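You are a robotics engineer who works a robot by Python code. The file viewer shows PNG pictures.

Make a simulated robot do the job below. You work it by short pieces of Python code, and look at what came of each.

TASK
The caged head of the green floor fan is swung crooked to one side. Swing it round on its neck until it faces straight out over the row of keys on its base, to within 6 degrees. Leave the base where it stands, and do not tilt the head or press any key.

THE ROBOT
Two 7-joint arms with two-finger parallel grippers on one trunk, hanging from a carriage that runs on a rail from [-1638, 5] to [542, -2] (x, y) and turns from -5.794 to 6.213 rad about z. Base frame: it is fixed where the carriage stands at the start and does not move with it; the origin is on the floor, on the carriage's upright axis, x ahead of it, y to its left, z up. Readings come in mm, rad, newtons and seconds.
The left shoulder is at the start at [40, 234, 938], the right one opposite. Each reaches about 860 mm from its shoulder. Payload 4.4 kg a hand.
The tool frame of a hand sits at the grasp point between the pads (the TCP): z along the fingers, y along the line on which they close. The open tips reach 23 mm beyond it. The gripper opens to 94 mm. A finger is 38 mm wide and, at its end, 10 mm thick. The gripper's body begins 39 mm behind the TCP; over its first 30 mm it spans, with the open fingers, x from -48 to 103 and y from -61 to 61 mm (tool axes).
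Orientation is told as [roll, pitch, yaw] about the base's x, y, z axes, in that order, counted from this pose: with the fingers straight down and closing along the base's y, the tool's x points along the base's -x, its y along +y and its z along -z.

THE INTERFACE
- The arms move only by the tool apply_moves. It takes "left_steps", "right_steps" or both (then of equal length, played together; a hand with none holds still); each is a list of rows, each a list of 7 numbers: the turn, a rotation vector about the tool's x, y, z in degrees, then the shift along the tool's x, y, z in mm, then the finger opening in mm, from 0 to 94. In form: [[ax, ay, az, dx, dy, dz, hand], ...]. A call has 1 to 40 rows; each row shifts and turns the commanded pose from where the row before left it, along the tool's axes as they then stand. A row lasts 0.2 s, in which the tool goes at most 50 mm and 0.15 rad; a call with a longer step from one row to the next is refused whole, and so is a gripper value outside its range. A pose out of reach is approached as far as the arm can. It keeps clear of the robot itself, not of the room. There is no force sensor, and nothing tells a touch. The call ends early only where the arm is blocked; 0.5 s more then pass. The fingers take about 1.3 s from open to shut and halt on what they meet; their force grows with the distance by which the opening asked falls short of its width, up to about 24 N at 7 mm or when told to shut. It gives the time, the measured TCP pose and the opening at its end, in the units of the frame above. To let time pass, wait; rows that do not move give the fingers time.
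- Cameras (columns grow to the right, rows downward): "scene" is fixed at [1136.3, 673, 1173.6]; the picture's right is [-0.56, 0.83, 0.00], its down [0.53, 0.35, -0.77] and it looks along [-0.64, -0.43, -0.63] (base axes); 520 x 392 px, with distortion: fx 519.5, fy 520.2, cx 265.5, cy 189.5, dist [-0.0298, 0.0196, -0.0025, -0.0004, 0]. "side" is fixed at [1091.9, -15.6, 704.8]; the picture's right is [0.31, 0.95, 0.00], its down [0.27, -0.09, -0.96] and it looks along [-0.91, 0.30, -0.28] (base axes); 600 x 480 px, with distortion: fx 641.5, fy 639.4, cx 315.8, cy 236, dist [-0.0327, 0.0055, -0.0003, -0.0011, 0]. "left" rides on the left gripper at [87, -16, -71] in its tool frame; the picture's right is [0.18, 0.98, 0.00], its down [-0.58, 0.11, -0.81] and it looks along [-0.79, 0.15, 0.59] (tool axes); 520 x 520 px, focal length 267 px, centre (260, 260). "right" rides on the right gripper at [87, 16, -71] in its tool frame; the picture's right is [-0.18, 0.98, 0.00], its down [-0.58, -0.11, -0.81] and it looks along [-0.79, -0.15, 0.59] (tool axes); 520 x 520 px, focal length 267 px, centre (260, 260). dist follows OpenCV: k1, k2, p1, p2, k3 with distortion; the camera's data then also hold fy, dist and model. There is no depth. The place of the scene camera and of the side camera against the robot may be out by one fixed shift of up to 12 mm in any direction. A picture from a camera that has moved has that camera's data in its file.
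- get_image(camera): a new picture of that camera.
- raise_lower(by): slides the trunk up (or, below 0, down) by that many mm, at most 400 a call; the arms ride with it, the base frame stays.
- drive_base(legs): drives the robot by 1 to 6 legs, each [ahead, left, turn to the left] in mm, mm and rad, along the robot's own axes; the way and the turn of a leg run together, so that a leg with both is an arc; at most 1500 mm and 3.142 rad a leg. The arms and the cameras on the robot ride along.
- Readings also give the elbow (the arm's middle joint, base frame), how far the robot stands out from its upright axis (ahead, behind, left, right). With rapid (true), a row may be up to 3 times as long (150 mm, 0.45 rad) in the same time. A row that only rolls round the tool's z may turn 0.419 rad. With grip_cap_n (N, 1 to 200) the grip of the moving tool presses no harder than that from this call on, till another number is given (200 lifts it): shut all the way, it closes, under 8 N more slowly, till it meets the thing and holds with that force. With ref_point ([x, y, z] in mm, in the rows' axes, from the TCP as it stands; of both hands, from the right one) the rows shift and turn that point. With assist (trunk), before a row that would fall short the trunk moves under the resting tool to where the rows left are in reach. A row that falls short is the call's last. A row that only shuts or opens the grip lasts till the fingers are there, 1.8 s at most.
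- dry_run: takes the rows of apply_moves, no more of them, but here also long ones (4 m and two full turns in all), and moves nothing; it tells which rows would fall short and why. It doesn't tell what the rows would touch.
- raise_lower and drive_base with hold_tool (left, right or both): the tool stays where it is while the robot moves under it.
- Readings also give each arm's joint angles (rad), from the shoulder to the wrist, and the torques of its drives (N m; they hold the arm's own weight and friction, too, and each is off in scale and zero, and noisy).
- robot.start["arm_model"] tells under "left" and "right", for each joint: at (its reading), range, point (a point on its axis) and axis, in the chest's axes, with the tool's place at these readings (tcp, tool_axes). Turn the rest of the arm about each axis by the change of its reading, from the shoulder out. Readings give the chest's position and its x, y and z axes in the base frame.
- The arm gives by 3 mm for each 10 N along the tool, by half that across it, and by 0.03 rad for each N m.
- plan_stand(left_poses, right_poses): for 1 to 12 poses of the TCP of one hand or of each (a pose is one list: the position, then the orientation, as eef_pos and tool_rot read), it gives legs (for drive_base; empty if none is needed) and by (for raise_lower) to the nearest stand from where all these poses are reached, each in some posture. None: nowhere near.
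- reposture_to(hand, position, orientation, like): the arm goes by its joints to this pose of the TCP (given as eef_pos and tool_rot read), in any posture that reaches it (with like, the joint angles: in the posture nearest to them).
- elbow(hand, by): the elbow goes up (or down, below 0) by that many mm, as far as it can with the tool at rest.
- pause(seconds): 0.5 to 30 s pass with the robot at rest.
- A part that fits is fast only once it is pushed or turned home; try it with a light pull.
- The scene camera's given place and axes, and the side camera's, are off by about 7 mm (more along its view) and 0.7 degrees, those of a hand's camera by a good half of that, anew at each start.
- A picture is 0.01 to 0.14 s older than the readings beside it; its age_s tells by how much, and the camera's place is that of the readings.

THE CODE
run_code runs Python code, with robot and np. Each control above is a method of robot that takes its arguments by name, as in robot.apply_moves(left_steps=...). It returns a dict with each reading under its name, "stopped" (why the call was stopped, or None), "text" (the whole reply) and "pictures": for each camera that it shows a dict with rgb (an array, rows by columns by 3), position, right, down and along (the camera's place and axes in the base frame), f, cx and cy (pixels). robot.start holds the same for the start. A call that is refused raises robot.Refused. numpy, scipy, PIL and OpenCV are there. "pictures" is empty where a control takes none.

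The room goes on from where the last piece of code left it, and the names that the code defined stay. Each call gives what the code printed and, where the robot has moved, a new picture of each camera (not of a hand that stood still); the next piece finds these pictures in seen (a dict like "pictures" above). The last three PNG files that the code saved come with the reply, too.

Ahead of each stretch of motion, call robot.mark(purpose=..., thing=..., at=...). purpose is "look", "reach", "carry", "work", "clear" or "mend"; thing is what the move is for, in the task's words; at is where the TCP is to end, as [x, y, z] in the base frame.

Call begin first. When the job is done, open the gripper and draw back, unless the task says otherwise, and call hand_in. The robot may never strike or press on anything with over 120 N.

Request:
begin()

```text
The code runs in /workdir/runs/start0.
time_s: 0.0
left_eef_pos: [456.7, 438.0, 651.8]
left_tool_rot: [0.0, 0.0, 0.0]
left_grip_width: 94.2
left_joint angles: [0.347, 0.831, -0.152, 1.82, 0.925, -1.962, 0.309]
left_joint torques: [15.93, 17.32, 5.11, 5.82, 0.03, 0.04, -0.04]
left_elbow: [155.2, 505.9, 708.8]
right_eef_pos: [508.8, -13.3, 633.0]
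right_tool_rot: [-0.001, -0.001, 0.0]
right_grip_width: 94.2
right_joint angles: [0.754, 0.098, -0.822, 1.585, 0.651, -2.009, 0.937]
right_joint torques: [20.1, -4.03, 5.01, 6.04, -0.01, -0.03, 0.16]
right_elbow: [312.1, -246.5, 679.0]
trunk travel left (down, up): [-75.0, 695.0]
robot x, y, heading: [0.8, 2.9, 0.004]
stands out: [563.0, 94.0, 588.0, 321.0]
chest position: [0.1, 0.2, 938.6]
chest axes: [[1.0, 0.0, 0.0], [0.0, 1.0, 0.0], [0.0, 0.0, 1.0]]
at 0 s; pictures: scene, right, left, side
```

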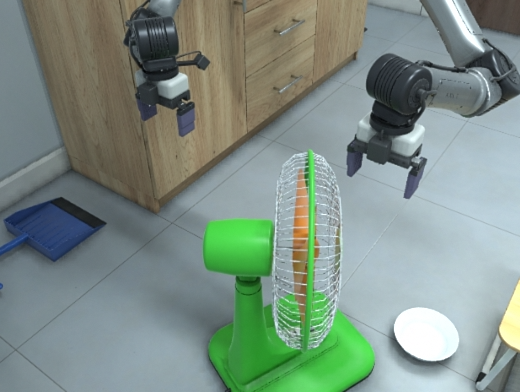

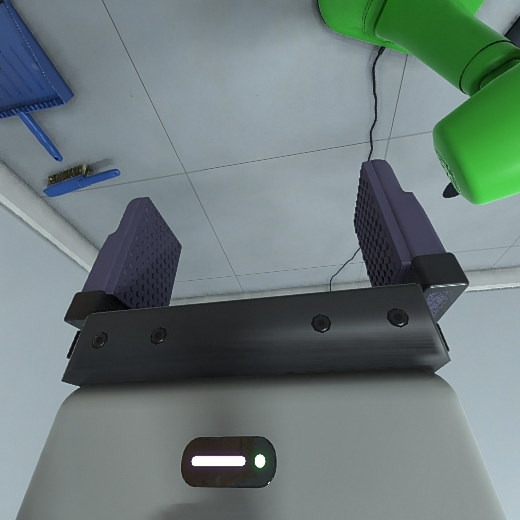

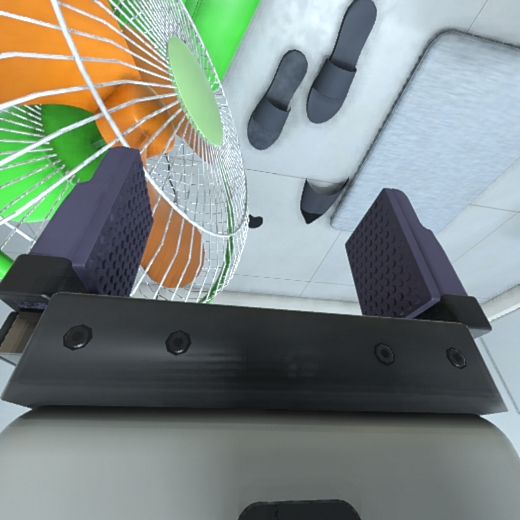

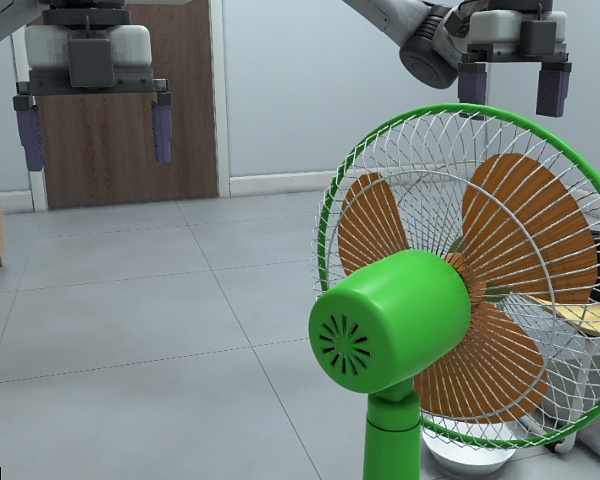

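```python
from PIL import Image
import cv2, os
print(os.getcwd())
P = robot.start['pictures']
for k,v in P.items():
    print(k, {a:(b if a!='rgb' else b.shape) for a,b in v.items()})
    Image.fromarray(v['rgb']).save(f'{k}0.png')
def crop(img, box, s, name, grid=None):
    x0,y0,x1,y1=box
    c=cv2.resize(np.ascontiguousarray(img[y0:y1,x0:x1]),None,fx=s,fy=s,interpolation=cv2.INTER_CUBIC)
    if grid:
        for x in range((x0//grid+1)*grid,x1,grid):
            X=int((x-x0+0.5)*s)
            cv2.line(c,(X,0),(X,8),(255,0,0),1); cv2.putText(c,str(x),(X-12,20),0,0.35,(255,0,0),1)
        for y in range((y0//grid+1)*grid,y1,grid):
            Y=int((y-y0+0.5)*s)
            cv2.line(c,(0,Y),(8,Y),(255,0,0),1); cv2.putText(c,str(y),(10,Y+4),0,0.35,(255,0,0),1)
    Image.fromarray(c).save(name)
crop(P['scene']['rgb'],(180,130,400,392),4,'a.png',20)
crop(P['side']['rgb'],(280,80,600,480),3,'b.png',20)
print(robot.start.keys())
print(robot.start['arm_model'])
```

```text
/workdir/runs/start0
scene {'position': array([1136.3,  673. , 1173.6]), 'right': array([-0.5575,  0.8302,  0.    ]), 'down': array([ 0.5262,  0.3534, -0.7735]), 'along': array([-0.6421, -0.4312, -0.6338]), 'f': 519.5, 'cx': 265.5, 'cy': 189.5, 'fy': 520.2, 'dist': array([-0.0298,  0.0196, -0.0025, -0.0004,  0.    ]), 'model': 'radial', 'age_s': 0.033, 'rgb': (392, 520, 3)}
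right {'position': array([422. ,   1.7, 704.1]), 'right': array([ 1.848e-01,  9.828e-01, -2.000e-04]), 'down': array([ 0.5813, -0.1091,  0.8064]), 'along': array([ 0.7924, -0.1491, -0.5915]), 'f': 266.6, 'cx': 260.0, 'cy': 260.0, 'age_s': 0.03, 'rgb': (520, 520, 3)}
left {'position': array([370.7, 420. , 722.7]), 'right': array([-1.844e-01,  9.828e-01,  1.000e-04]), 'down': array([0.5815, 0.1091, 0.8062]), 'along': array([ 0.7923,  0.1488, -0.5917]), 'f': 266.6, 'cx': 260.0, 'cy': 260.0, 'age_s': 0.05, 'rgb': (520, 520, 3)}
side {'position': array([1091.9,  -15.6,  704.8]), 'right': array([0.3107, 0.9505, 0.    ]), 'down': array([ 0.2705, -0.0884, -0.9586]), 'along': array([-0.9112,  0.2978, -0.2846]), 'f': 641.5, 'cx': 315.8, 'cy': 236.0, 'fy': 639.4, 'dist': array([-0.0327,  0.0055, -0.0003, -0.0011,  0.    ]), 'model': 'radial', 'age_s': 0.024, 'rgb': (480, 600, 3)}
dict_keys(['stopped', 'text', 'time_s', 'left_eef_pos', 'left_tool_rot', 'left_grip_width', 'left_joint angles', 'left_joint torques', 'left_elbow', 'right_eef_pos', 'right_tool_rot', 'right_grip_width', 'right_joint angles', 'right_joint torques', 'right_elbow', 'trunk travel left (down, up)', 'robot x, y, heading', 'stands out', 'chest position', 'chest axes', 'pictures', 'arm_model'])
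{'left': {'at': [0.34802, 0.8313, -0.15149, 1.82055, 0.92502, -1.96245, 0.30892], 'range': [[-1.15192, 2.96706], [-0.40143, 2.56563], [-2.56563, 2.56563], [0.03491, 2.51327], [-2.86234, 2.86234], [-2.00713, 2.00713], [-3.00197, 3.00197]], 'point': [[40.0, 161.4, 0.0], [40.0, 234.3, 0.0], [65.8, 317.4, -71.2], [156.3, 507.9, -230.0], [262.5, 500.2, -207.6], [457.4, 438.0, -123.1], [457.3, 438.0, -178.1]], 'axis': [[0.0, -1.0, 0.0], [0.9401, 0.0, 0.341], [-0.2298, -0.7388, 0.6335], [0.1073, -0.6662, -0.738], [-0.8805, 0.2811, -0.3817], [-0.3042, -0.9526, 0.0001], [0.0001, 0.0001, 1.0]], 'slides': [False, False, False, False, False, False, False], 'tcp': [457.3, 437.9, -285.1], 'tool_axes': [[-1.0, 0.0001, 0.0001], [0.0001, 1.0, -0.0001], [-0.0001, -0.0001, -1.0]]}, 'right': {'at': [0.75398, 0.09721, -0.82118, 1.58511, 0.65153, -2.00975, 0.93794], 'range': [[-1.15192, 2.96706], [-0.40143, 2.56563], [-2.56563, 2.56563], [0.03491, 2.51327], [-2.86234, 2.86234], [-2.00713, 2.00713], [-3.00197, 3.00197]], 'point': [[40.0, -161.4, 0.0], [40.0, -234.4, 0.0], [116.6, -245.3, -81.5], [312.2, -247.9, -258.7], [389.5, -174.6, -236.9], [508.1, -13.1, -142.9], [508.1, -13.1, -197.9]], 'axis': [[0.0, -1.0, 0.0], [-0.7289, 0.0, -0.6846], [0.6814, -0.0971, -0.7255], [0.4882, -0.6781, 0.5493], [0.5355, 0.7298, 0.4249], [0.8061, -0.5918, 0.0005], [0.0004, -0.0003, -1.0]], 'slides': [False, False, False, False, False, False, False], 'tcp': [508.1, -13.1, -304.9], 'tool_axes': [[-1.0, 0.0004, -0.0004], [0.0004, 1.0, -0.0003], [0.0004, -0.0003, -1.0]]}}
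at 0 s; pictures: side0.png, a.png, b.png
```

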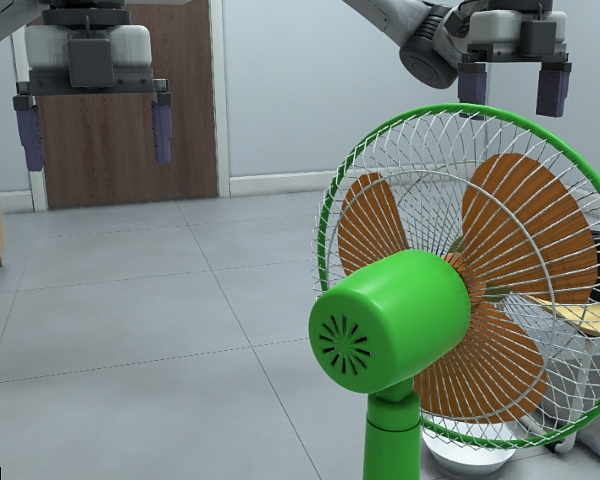

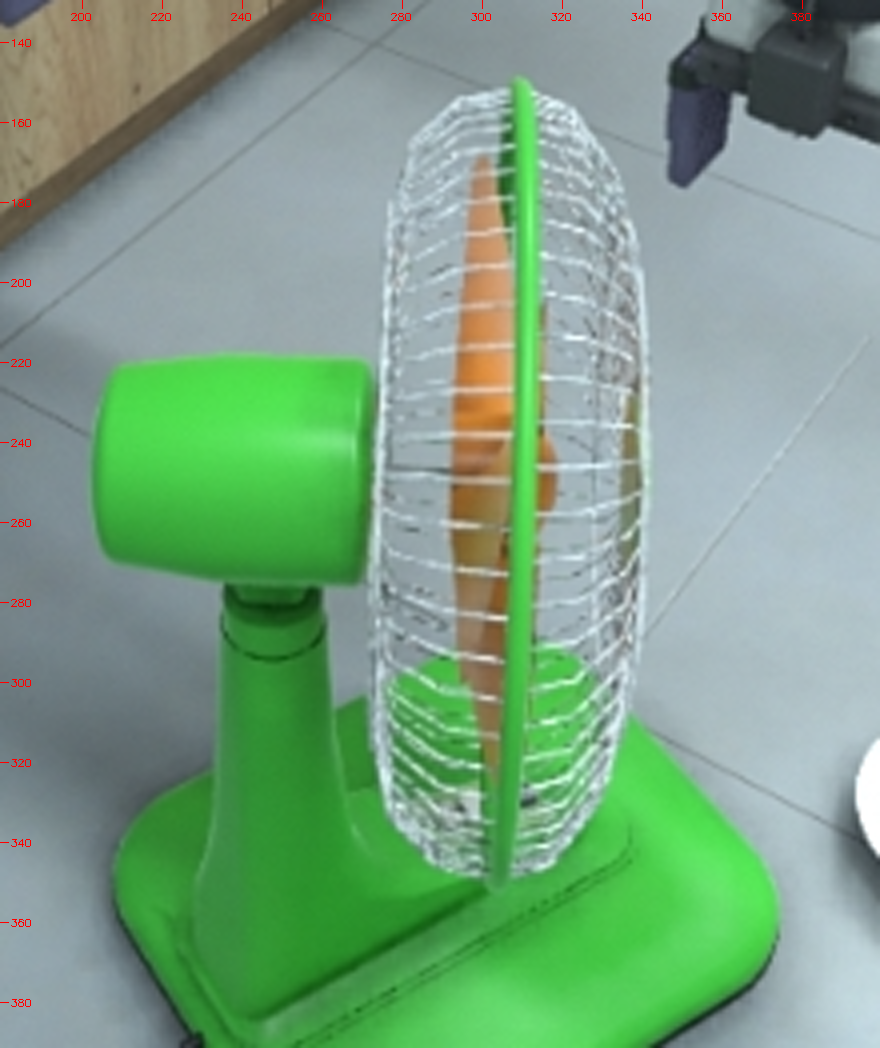

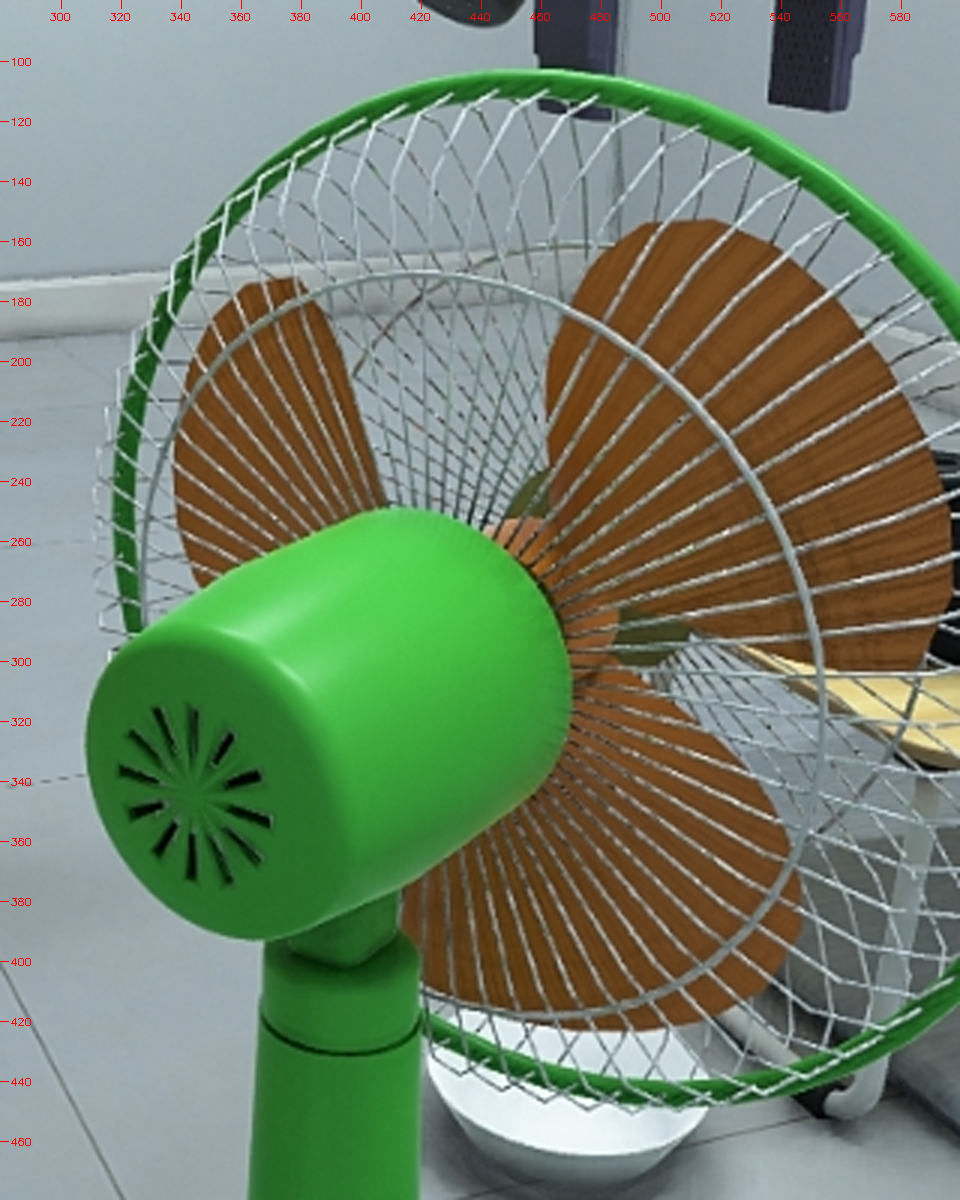

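```python
from scipy.optimize import least_squares
from scipy.spatial.transform import Rotation as Rot
def camK(c):
    return np.array([[c['f'],0,c['cx']],[0,c.get('fy',c['f']),c['cy']],[0,0,1.]]), np.array(c.get('dist',np.zeros(5)),float)
def camR(c): return np.array([c['right'],c['down'],c['along']],float)
def proj(c,X):
    X=np.atleast_2d(np.array(X,float)); K,D=camK(c)
    Y=(X-c['position'])@camR(c).T
    return cv2.projectPoints(Y,np.zeros(3),np.zeros(3),K,D)[0].reshape(-1,2)
def ray(c,uv):
    K,D=camK(c)
    n=cv2.undistortPoints(np.array(uv,float).reshape(-1,1,2),K,D).reshape(-1,2)
    d=np.c_[n,np.ones(len(n))]@camR(c)
    return d/np.linalg.norm(d,axis=1)[:,None]
def onz(c,uv,z):
    d=ray(c,uv); p=np.array(c['position'])
    return p+d*((z-p[2])/d[:,2])[:,None]
def tri(obs):
    A=np.zeros((3,3));b=np.zeros(3)
    for c,uv in obs:
        d=ray(c,uv)[0];M=np.eye(3)-np.outer(d,d);A+=M;b+=M@c['position']
    X=np.linalg.solve(A,b)
    return X,[ (proj(c,X)[0]-uv).round(1) for c,uv in obs]
crop(P['scene']['rgb'],(200,280,390,392),6,'a.png',10)
crop(P['right']['rgb'],(300,0,520,220),4,'b.png',20)
crop(P['left']['rgb'],(0,0,300,320),3,'c.png',20)
```

```text
at 0 s; pictures: a.png, b.png, c.png
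```

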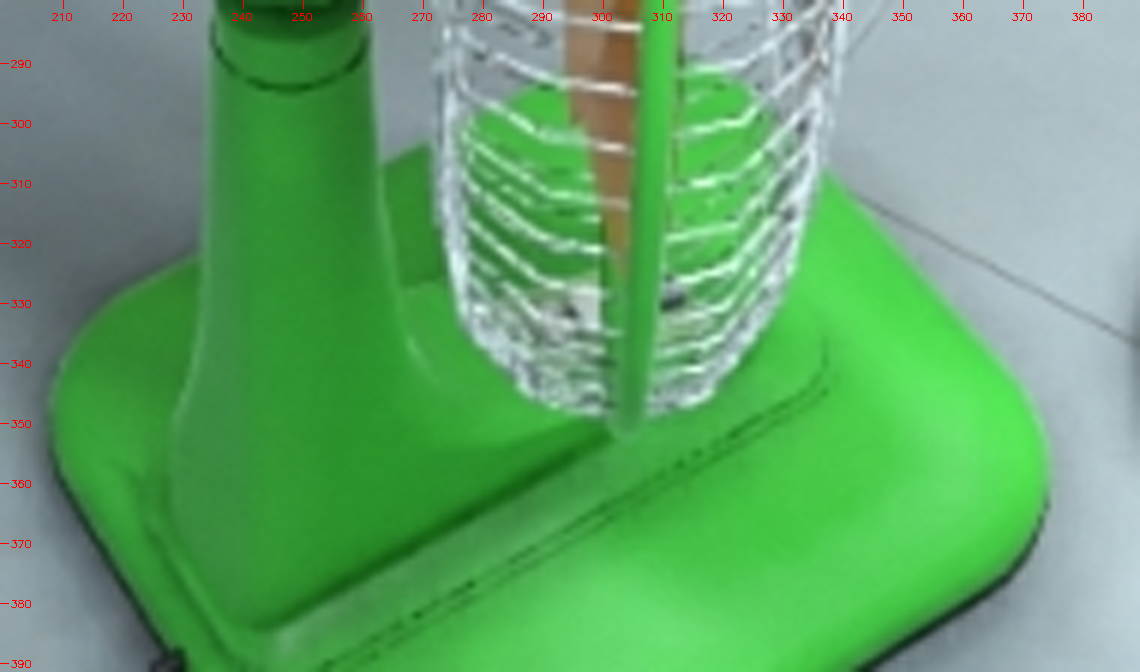

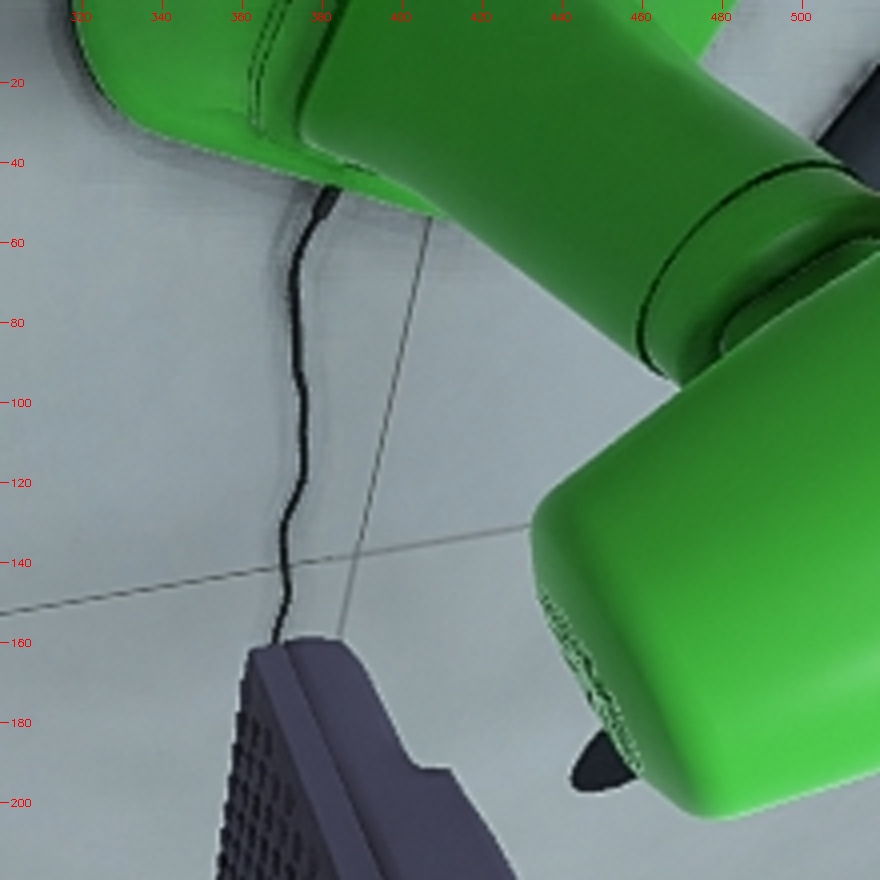

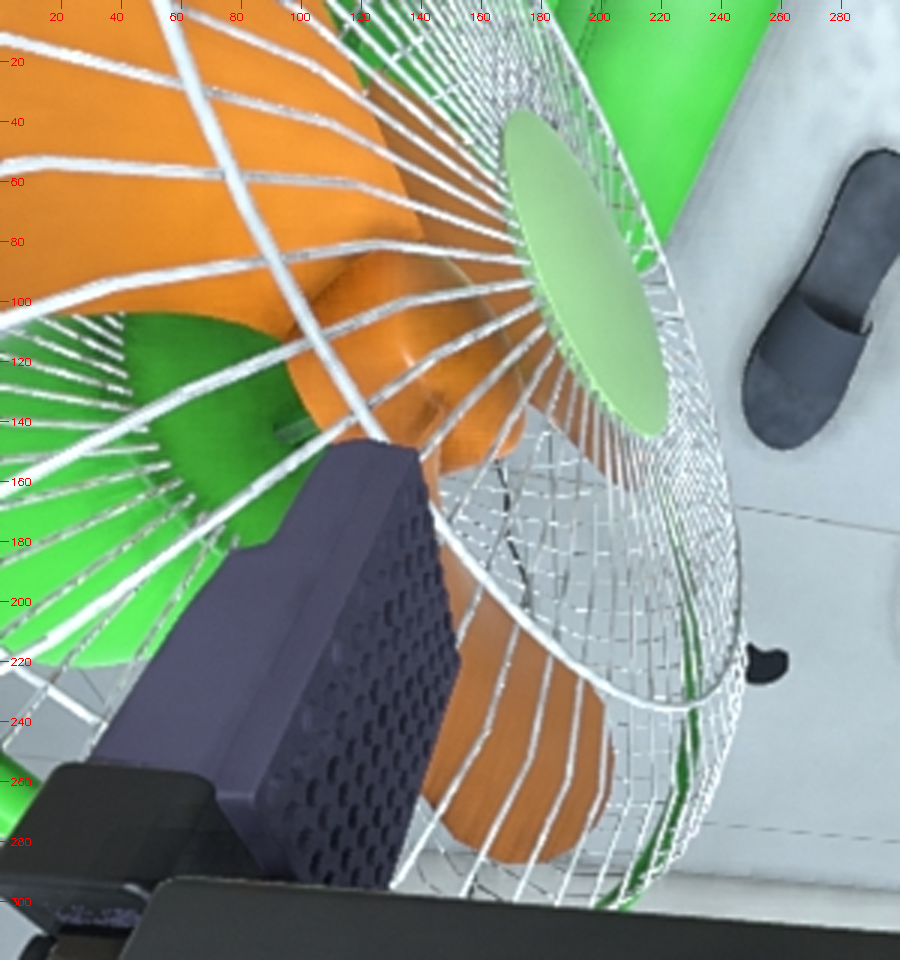

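```python
S,D_,L,R_=P['scene'],P['side'],P['left'],P['right']
def cp(box,s,pts): 
    return np.array(pts,float)/s+np.array(box[:2])-0.5
def ang(a,b): 
    d=b-a; return np.degrees(np.arctan2(d[1],d[0]))
B=(200,280,390,392)
for name,pts,z in [('near side',[(865,668),(1000,583)],3),('rear',[(62,485),(160,648)],3),('groove',[(330,668),(825,392)],45),('neck foot',[(270,622),(600,432)],55),('front',[(840,185),(1015,385)],25)]:
    X=onz(S,cp(B,6,pts),z); print(name,X.round(0).tolist(),ang(*X))
# right cam rear edge
X=onz(R_,cp((300,0),4,[(165,137),(435,216)]),3);print('rear R',X.round(0).tolist(),ang(*X))
X=onz(L,cp((0,0),3,[(770,0),(670,235)]),10);print('side L',X.round(0).tolist(),ang(*X))
# points
print('rear vent',tri([(D_,cp((280,80),3,[(195,793)])[0]),(R_,cp((300,0),4,[(588,685)])[0]),(S,(203,246))]))
print('neck',tri([(D_,cp((280,80),3,[(340,1020)])[0]),(S,cp((180,130),4,[(273,625)])[0])]))
print('badge',tri([(L,cp((0,0),3,[(586,272)])[0]),(S,(339,249))]))
```

```text
near side [[484.0, 463.0, 3.0], [419.0, 492.0, 3.0]] 155.9186284871906
rear [[599.0, 141.0, 3.0], [635.0, 221.0, 3.0]] 65.37124647606036
groove [[623.0, 298.0, 45.0], [405.0, 399.0, 45.0]] 155.08292070714998
neck foot [[625.0, 270.0, 55.0], [480.0, 333.0, 55.0]] 156.52619881401773
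front [[291.0, 348.0, 25.0], [344.0, 460.0, 25.0]] 64.85830097120254
rear R [[617.0, 134.0, 3.0], [678.0, 280.0, 3.0]] 67.10014710223537
side L [[488.0, 434.0, 10.0], [633.0, 381.0, 10.0]] -20.272158590111367
rear vent (array([621.83160557, 169.59930195, 456.77972073]), [array([5.9, 0.8]), array([ 6.1, -7.6]), array([-5.4, -1.6])])
neck (array([563.082594  , 243.29811664, 329.52865735]), [array([1.4, 1.9]), array([ 0. , -1.2])])
badge (array([480.42098947, 391.44804949, 456.76659402]), [array([11.5, -0.9]), array([-4.9, -2.3])])
at 0 s; pictures: none, as the robot has not moved
```

```python
from scipy.ndimage import map_coordinates
def green(img):
    f=img.astype(float); return f[...,1]-0.5*(f[...,0]+f[...,2])
def rim_pts(C,r,psi,tilt,th):
    n=np.array([np.cos(psi)*np.cos(tilt),np.sin(psi)*np.cos(tilt),np.sin(tilt)])
    u=np.array([-np.sin(psi),np.cos(psi),0]); v=np.cross(n,u)
    return C+r*(np.outer(np.cos(th),u)+np.outer(np.sin(th),v))
side_rim=cp((280,80),3,[(127,480),(135,400),(160,335),(205,245),(265,178),(340,126),(430,96),(520,83),(600,88),(700,115),(800,165),(880,228),(945,300),(950,975),(880,1035),(800,1073),(700,1092),(600,1090),(500,1065),(440,1032),(125,560),(133,615)])
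scene_rim=cp((180,130),4,[(521,84),(527,150),(529,250),(527,380),(523,500),(518,620),(511,740),(503,830),(497,885)])
left_rim=cp((0,0),3,[(690,640),(692,720),(680,790),(650,860),(20,785)])
th=np.linspace(0,2*np.pi,2000)
def dmin(c,X,uv):
    Y=(X-c['position'])@camR(c).T
    p=proj(c,X[Y[:,2]>20]); 
    return np.linalg.norm(p[None]-uv[:,None],axis=2).min(1)
def res(x):
    X=rim_pts(x[:3],x[3],x[4],x[5],th)
    return np.r_[dmin(D_,X,side_rim),dmin(S,X,scene_rim),0.3*dmin(L,X,left_rim)]
r=least_squares(res,[510,330,455,180,np.radians(124),0],x_scale=[1,1,1,1,.01,.01])
print(r.x[:4],np.degrees(r.x[4:]),r.fun.round(1))
x=r.x
def overlay(c,Xs,box,s,name):
    x0,y0,x1,y1=box
    im=cv2.resize(np.ascontiguousarray(c['rgb'][y0:y1,x0:x1]),None,fx=s,fy=s,interpolation=cv2.INTER_CUBIC)
    for X in Xs:
        X=np.atleast_2d(X)
        Y=(X-c['position'])@camR(c).T
        if (Y[:,2]>20).sum()==0: continue
        for p in proj(c,X[Y[:,2]>20]):
            q=((p-[x0,y0]+.5)*s)
            if np.all(np.abs(q)<5000): cv2.circle(im,(int(q[0]),int(q[1])),1 if len(X)>3 else 4,(255,0,0),-1)
    Image.fromarray(im).save(name)
X=rim_pts(x[:3],x[3],x[4],x[5],th[::10])
tc=[np.array(robot.start['left_eef_pos']),np.array(robot.start['right_eef_pos'])]
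tips=[t+[0,s*47,-23] for t in tc for s in(-1,1)]
overlay(S,[X]+tips,(100,50,450,392),3,'a.png')
overlay(D_,[X]+tips,(0,0,600,480),2,'b.png')
overlay(L,[X]+tips,(0,0,520,520),2,'c.png')
```

```text
[503.34794752 337.82210698 453.09583653 192.15956529] [121.69738746  -0.50870914] [0.9 0.2 1.5 0.4 0.3 0.1 1.2 0.7 0.4 0.2 0.2 0.1 0.4 1.9 0.6 0.2 0.2 0.8
 1.5 0.3 0.3 0.3 0.5 0.9 0.8 0.5 0.1 0.2 0.2 0.4 4.1 1.9 1.4 0.9 0.1 6.3]
at 0 s; pictures: a.png, b.png, c.png
```

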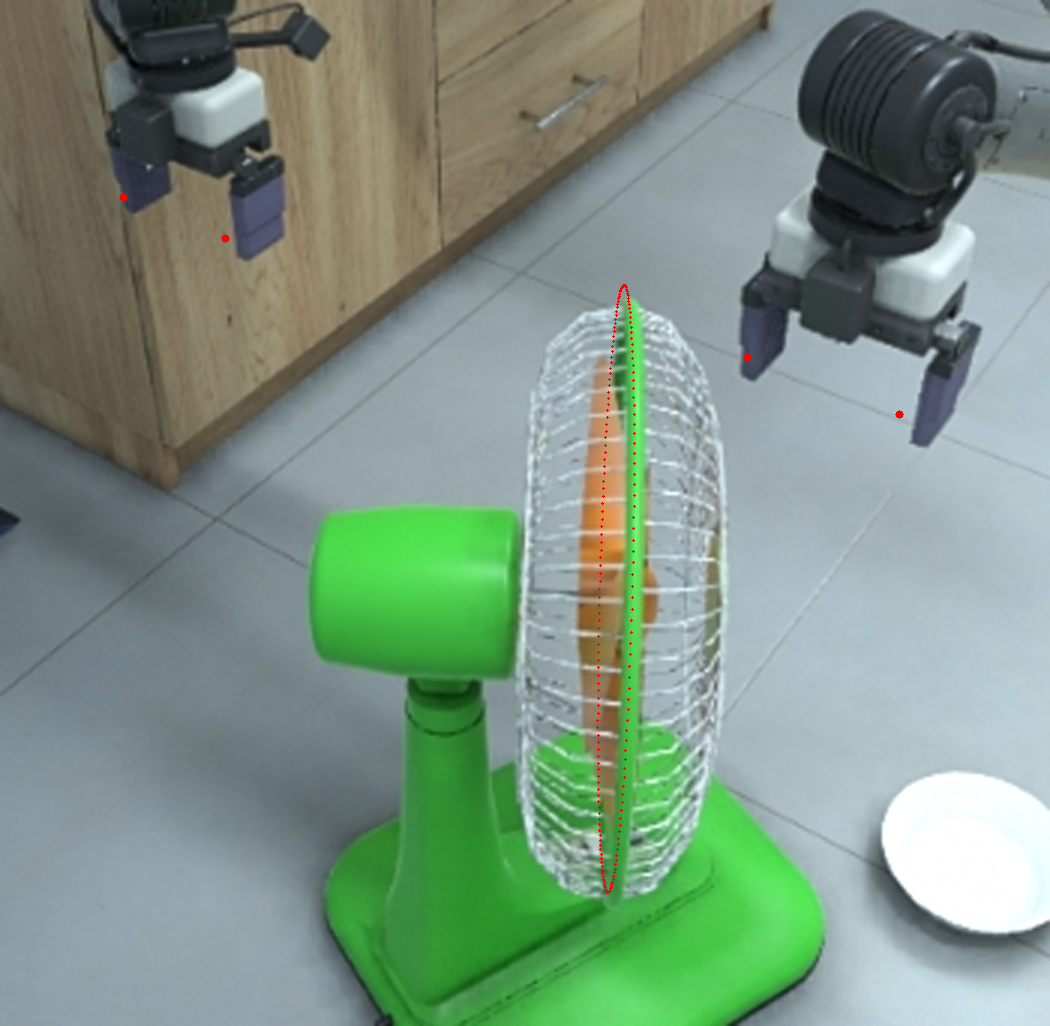

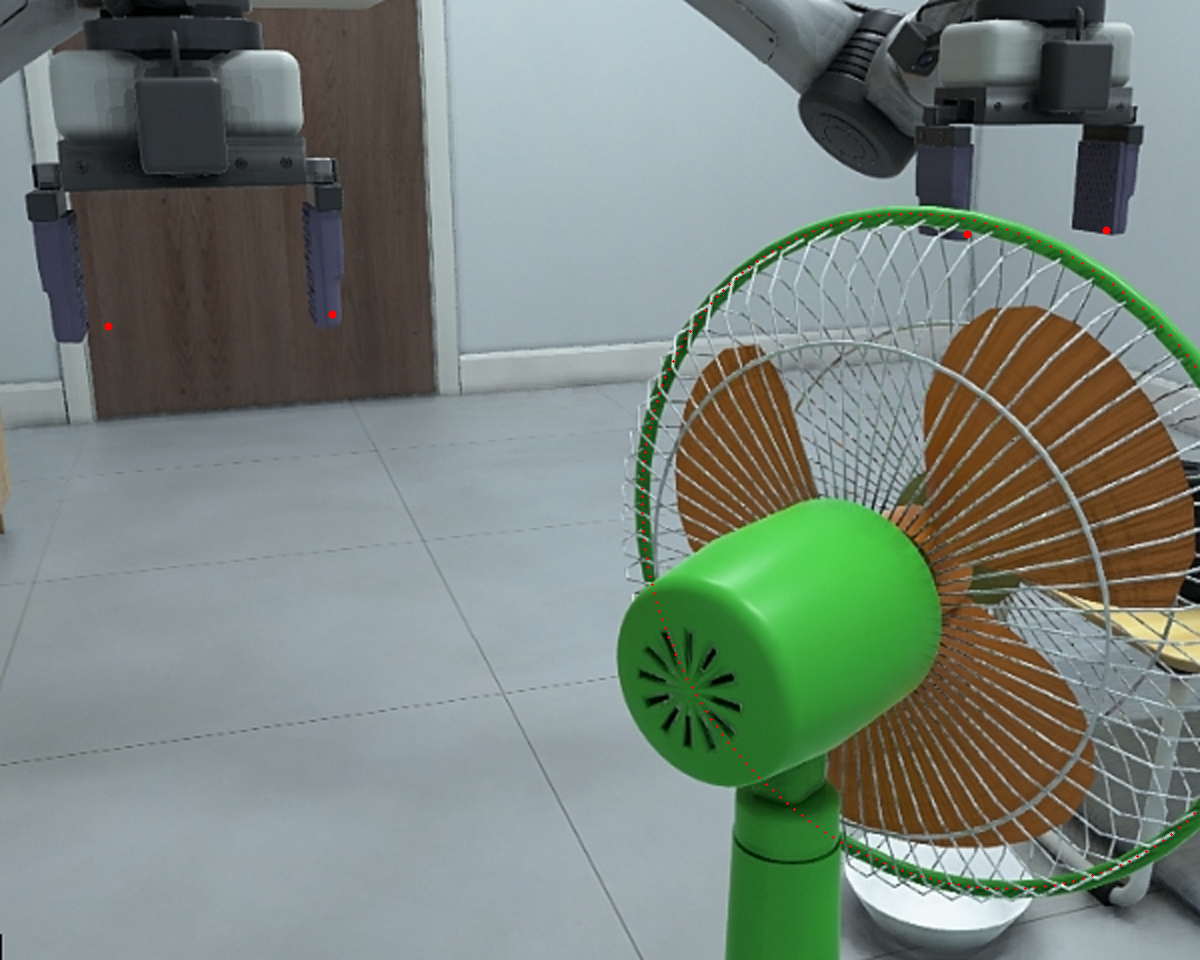

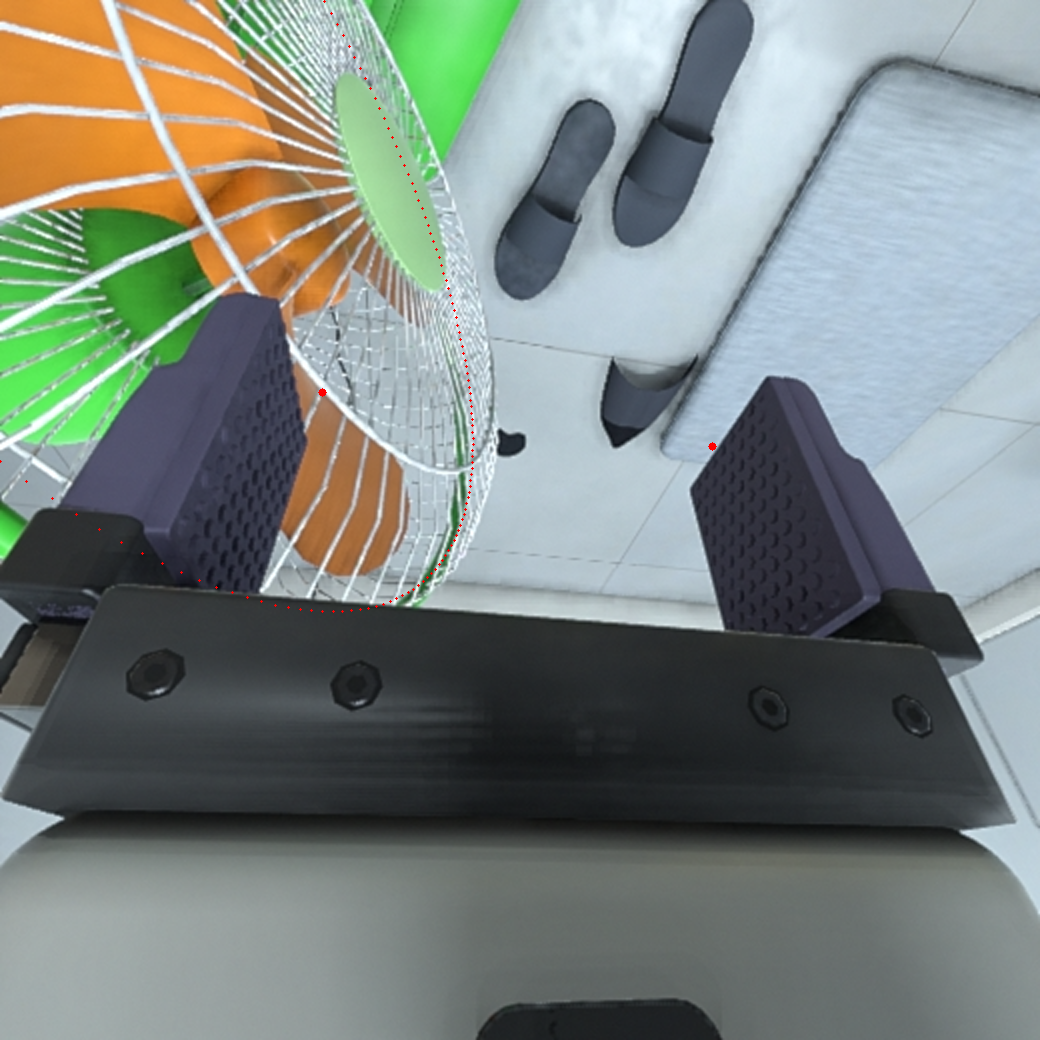

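```python
def multi(items,name,grid=10):
    ims=[]
    for img,box,s in items:
        crop(img,box,s,'/tmp/t.png',grid); ims.append(np.array(Image.open('/tmp/t.png')))
    H=max(i.shape[0] for i in ims)
    Image.fromarray(np.hstack([np.pad(i,((0,H-i.shape[0]),(0,6),(0,0))) for i in ims])).save(name)
multi([(S['rgb'],(128,70,208,145),8),(S['rgb'],(340,130,435,205),8)],'a.png')
multi([(D_['rgb'],(5,70,185,180),4),(D_['rgb'],(450,30,580,130),5)],'b.png')
crop(S['rgb'],(265,140,350,360),6,'c.png',10)
print('chair',tri([(S,(499,330)),(D_,(510,294))]))
print('bowl',tri([(S,(426,334)),(D_,(470,440))]))
```

```text
chair (array([228.90607968, 684.2587845 , 240.80886353]), [array([ -6.3, -31.3]), array([30.5, 26.3])])
bowl (array([217.62817512, 570.12485737,   9.60818845]), [array([ 0. , -1.3]), array([1.2, 1.6])])
at 0 s; pictures: t.png, b.png, c.png
```

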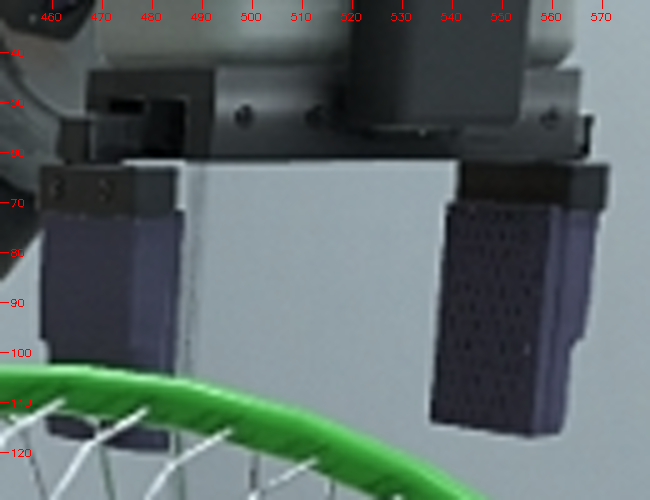

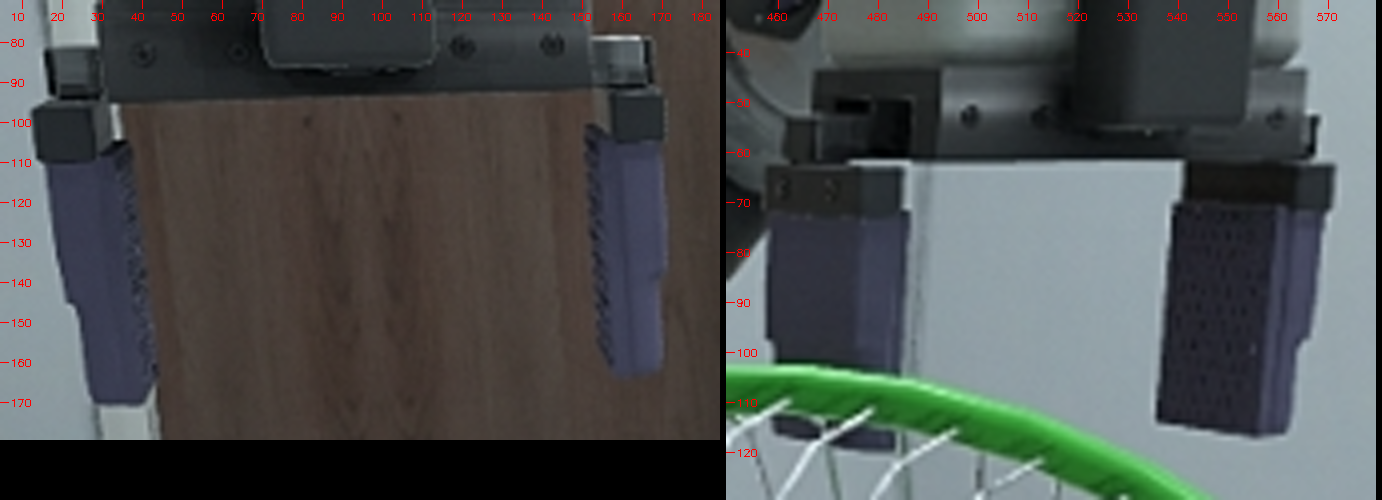

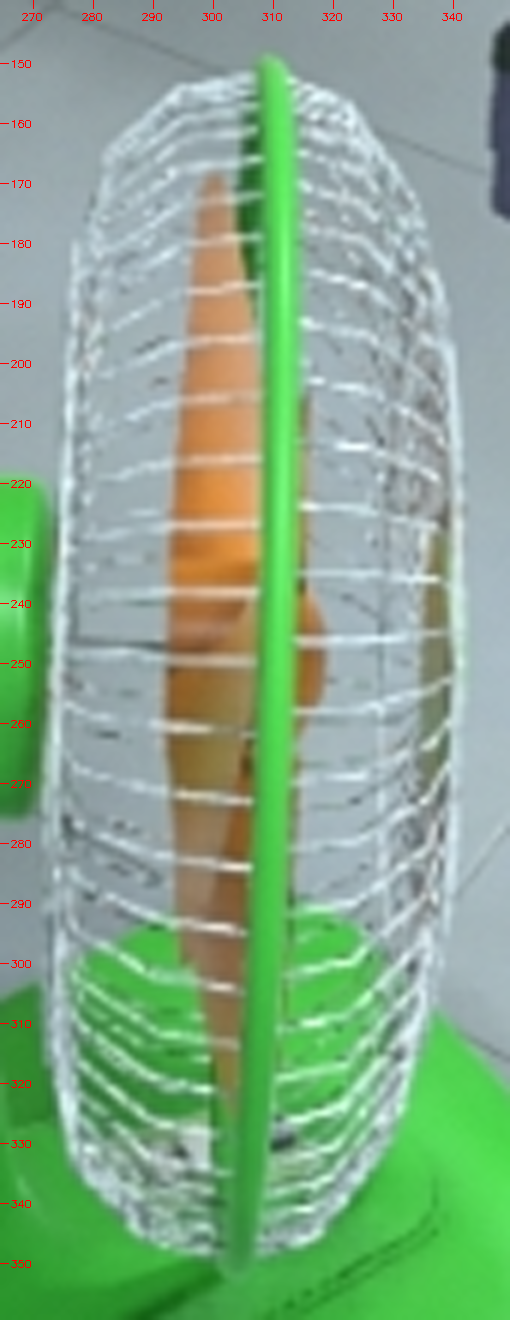

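```python
def crop_arr(img, box, s, grid=None):
    x0,y0,x1,y1=box
    c=cv2.resize(np.ascontiguousarray(img[y0:y1,x0:x1]),None,fx=s,fy=s,interpolation=cv2.INTER_CUBIC)
    if grid:
        for x in range((x0//grid+1)*grid,x1,grid):
            X=int((x-x0+0.5)*s)
            cv2.line(c,(X,0),(X,8),(255,0,0),1); cv2.putText(c,str(x),(X-12,20),0,0.35,(255,0,0),1)
        for y in range((y0//grid+1)*grid,y1,grid):
            Y=int((y-y0+0.5)*s)
            cv2.line(c,(0,Y),(8,Y),(255,0,0),1); cv2.putText(c,str(y),(10,Y+4),0,0.35,(255,0,0),1)
    return c
def multi(items,name,grid=10):
    ims=[crop_arr(img,box,s,grid) for img,box,s in items]
    H=max(i.shape[0] for i in ims)
    Image.fromarray(np.hstack([np.pad(i,((0,H-i.shape[0]),(0,6),(0,0))) for i in ims])).save(name)
multi([(S['rgb'],(128,70,208,145),8),(S['rgb'],(340,130,435,205),8)],'a.png')
multi([(S['rgb'],(440,240,520,392),4),(D_['rgb'],(480,220,600,480),3)],'b.png',20)
crop(R_['rgb'],(0,0,520,340),2,'c.png',20)
```

```text
at 0 s; pictures: a.png, b.png, c.png
```

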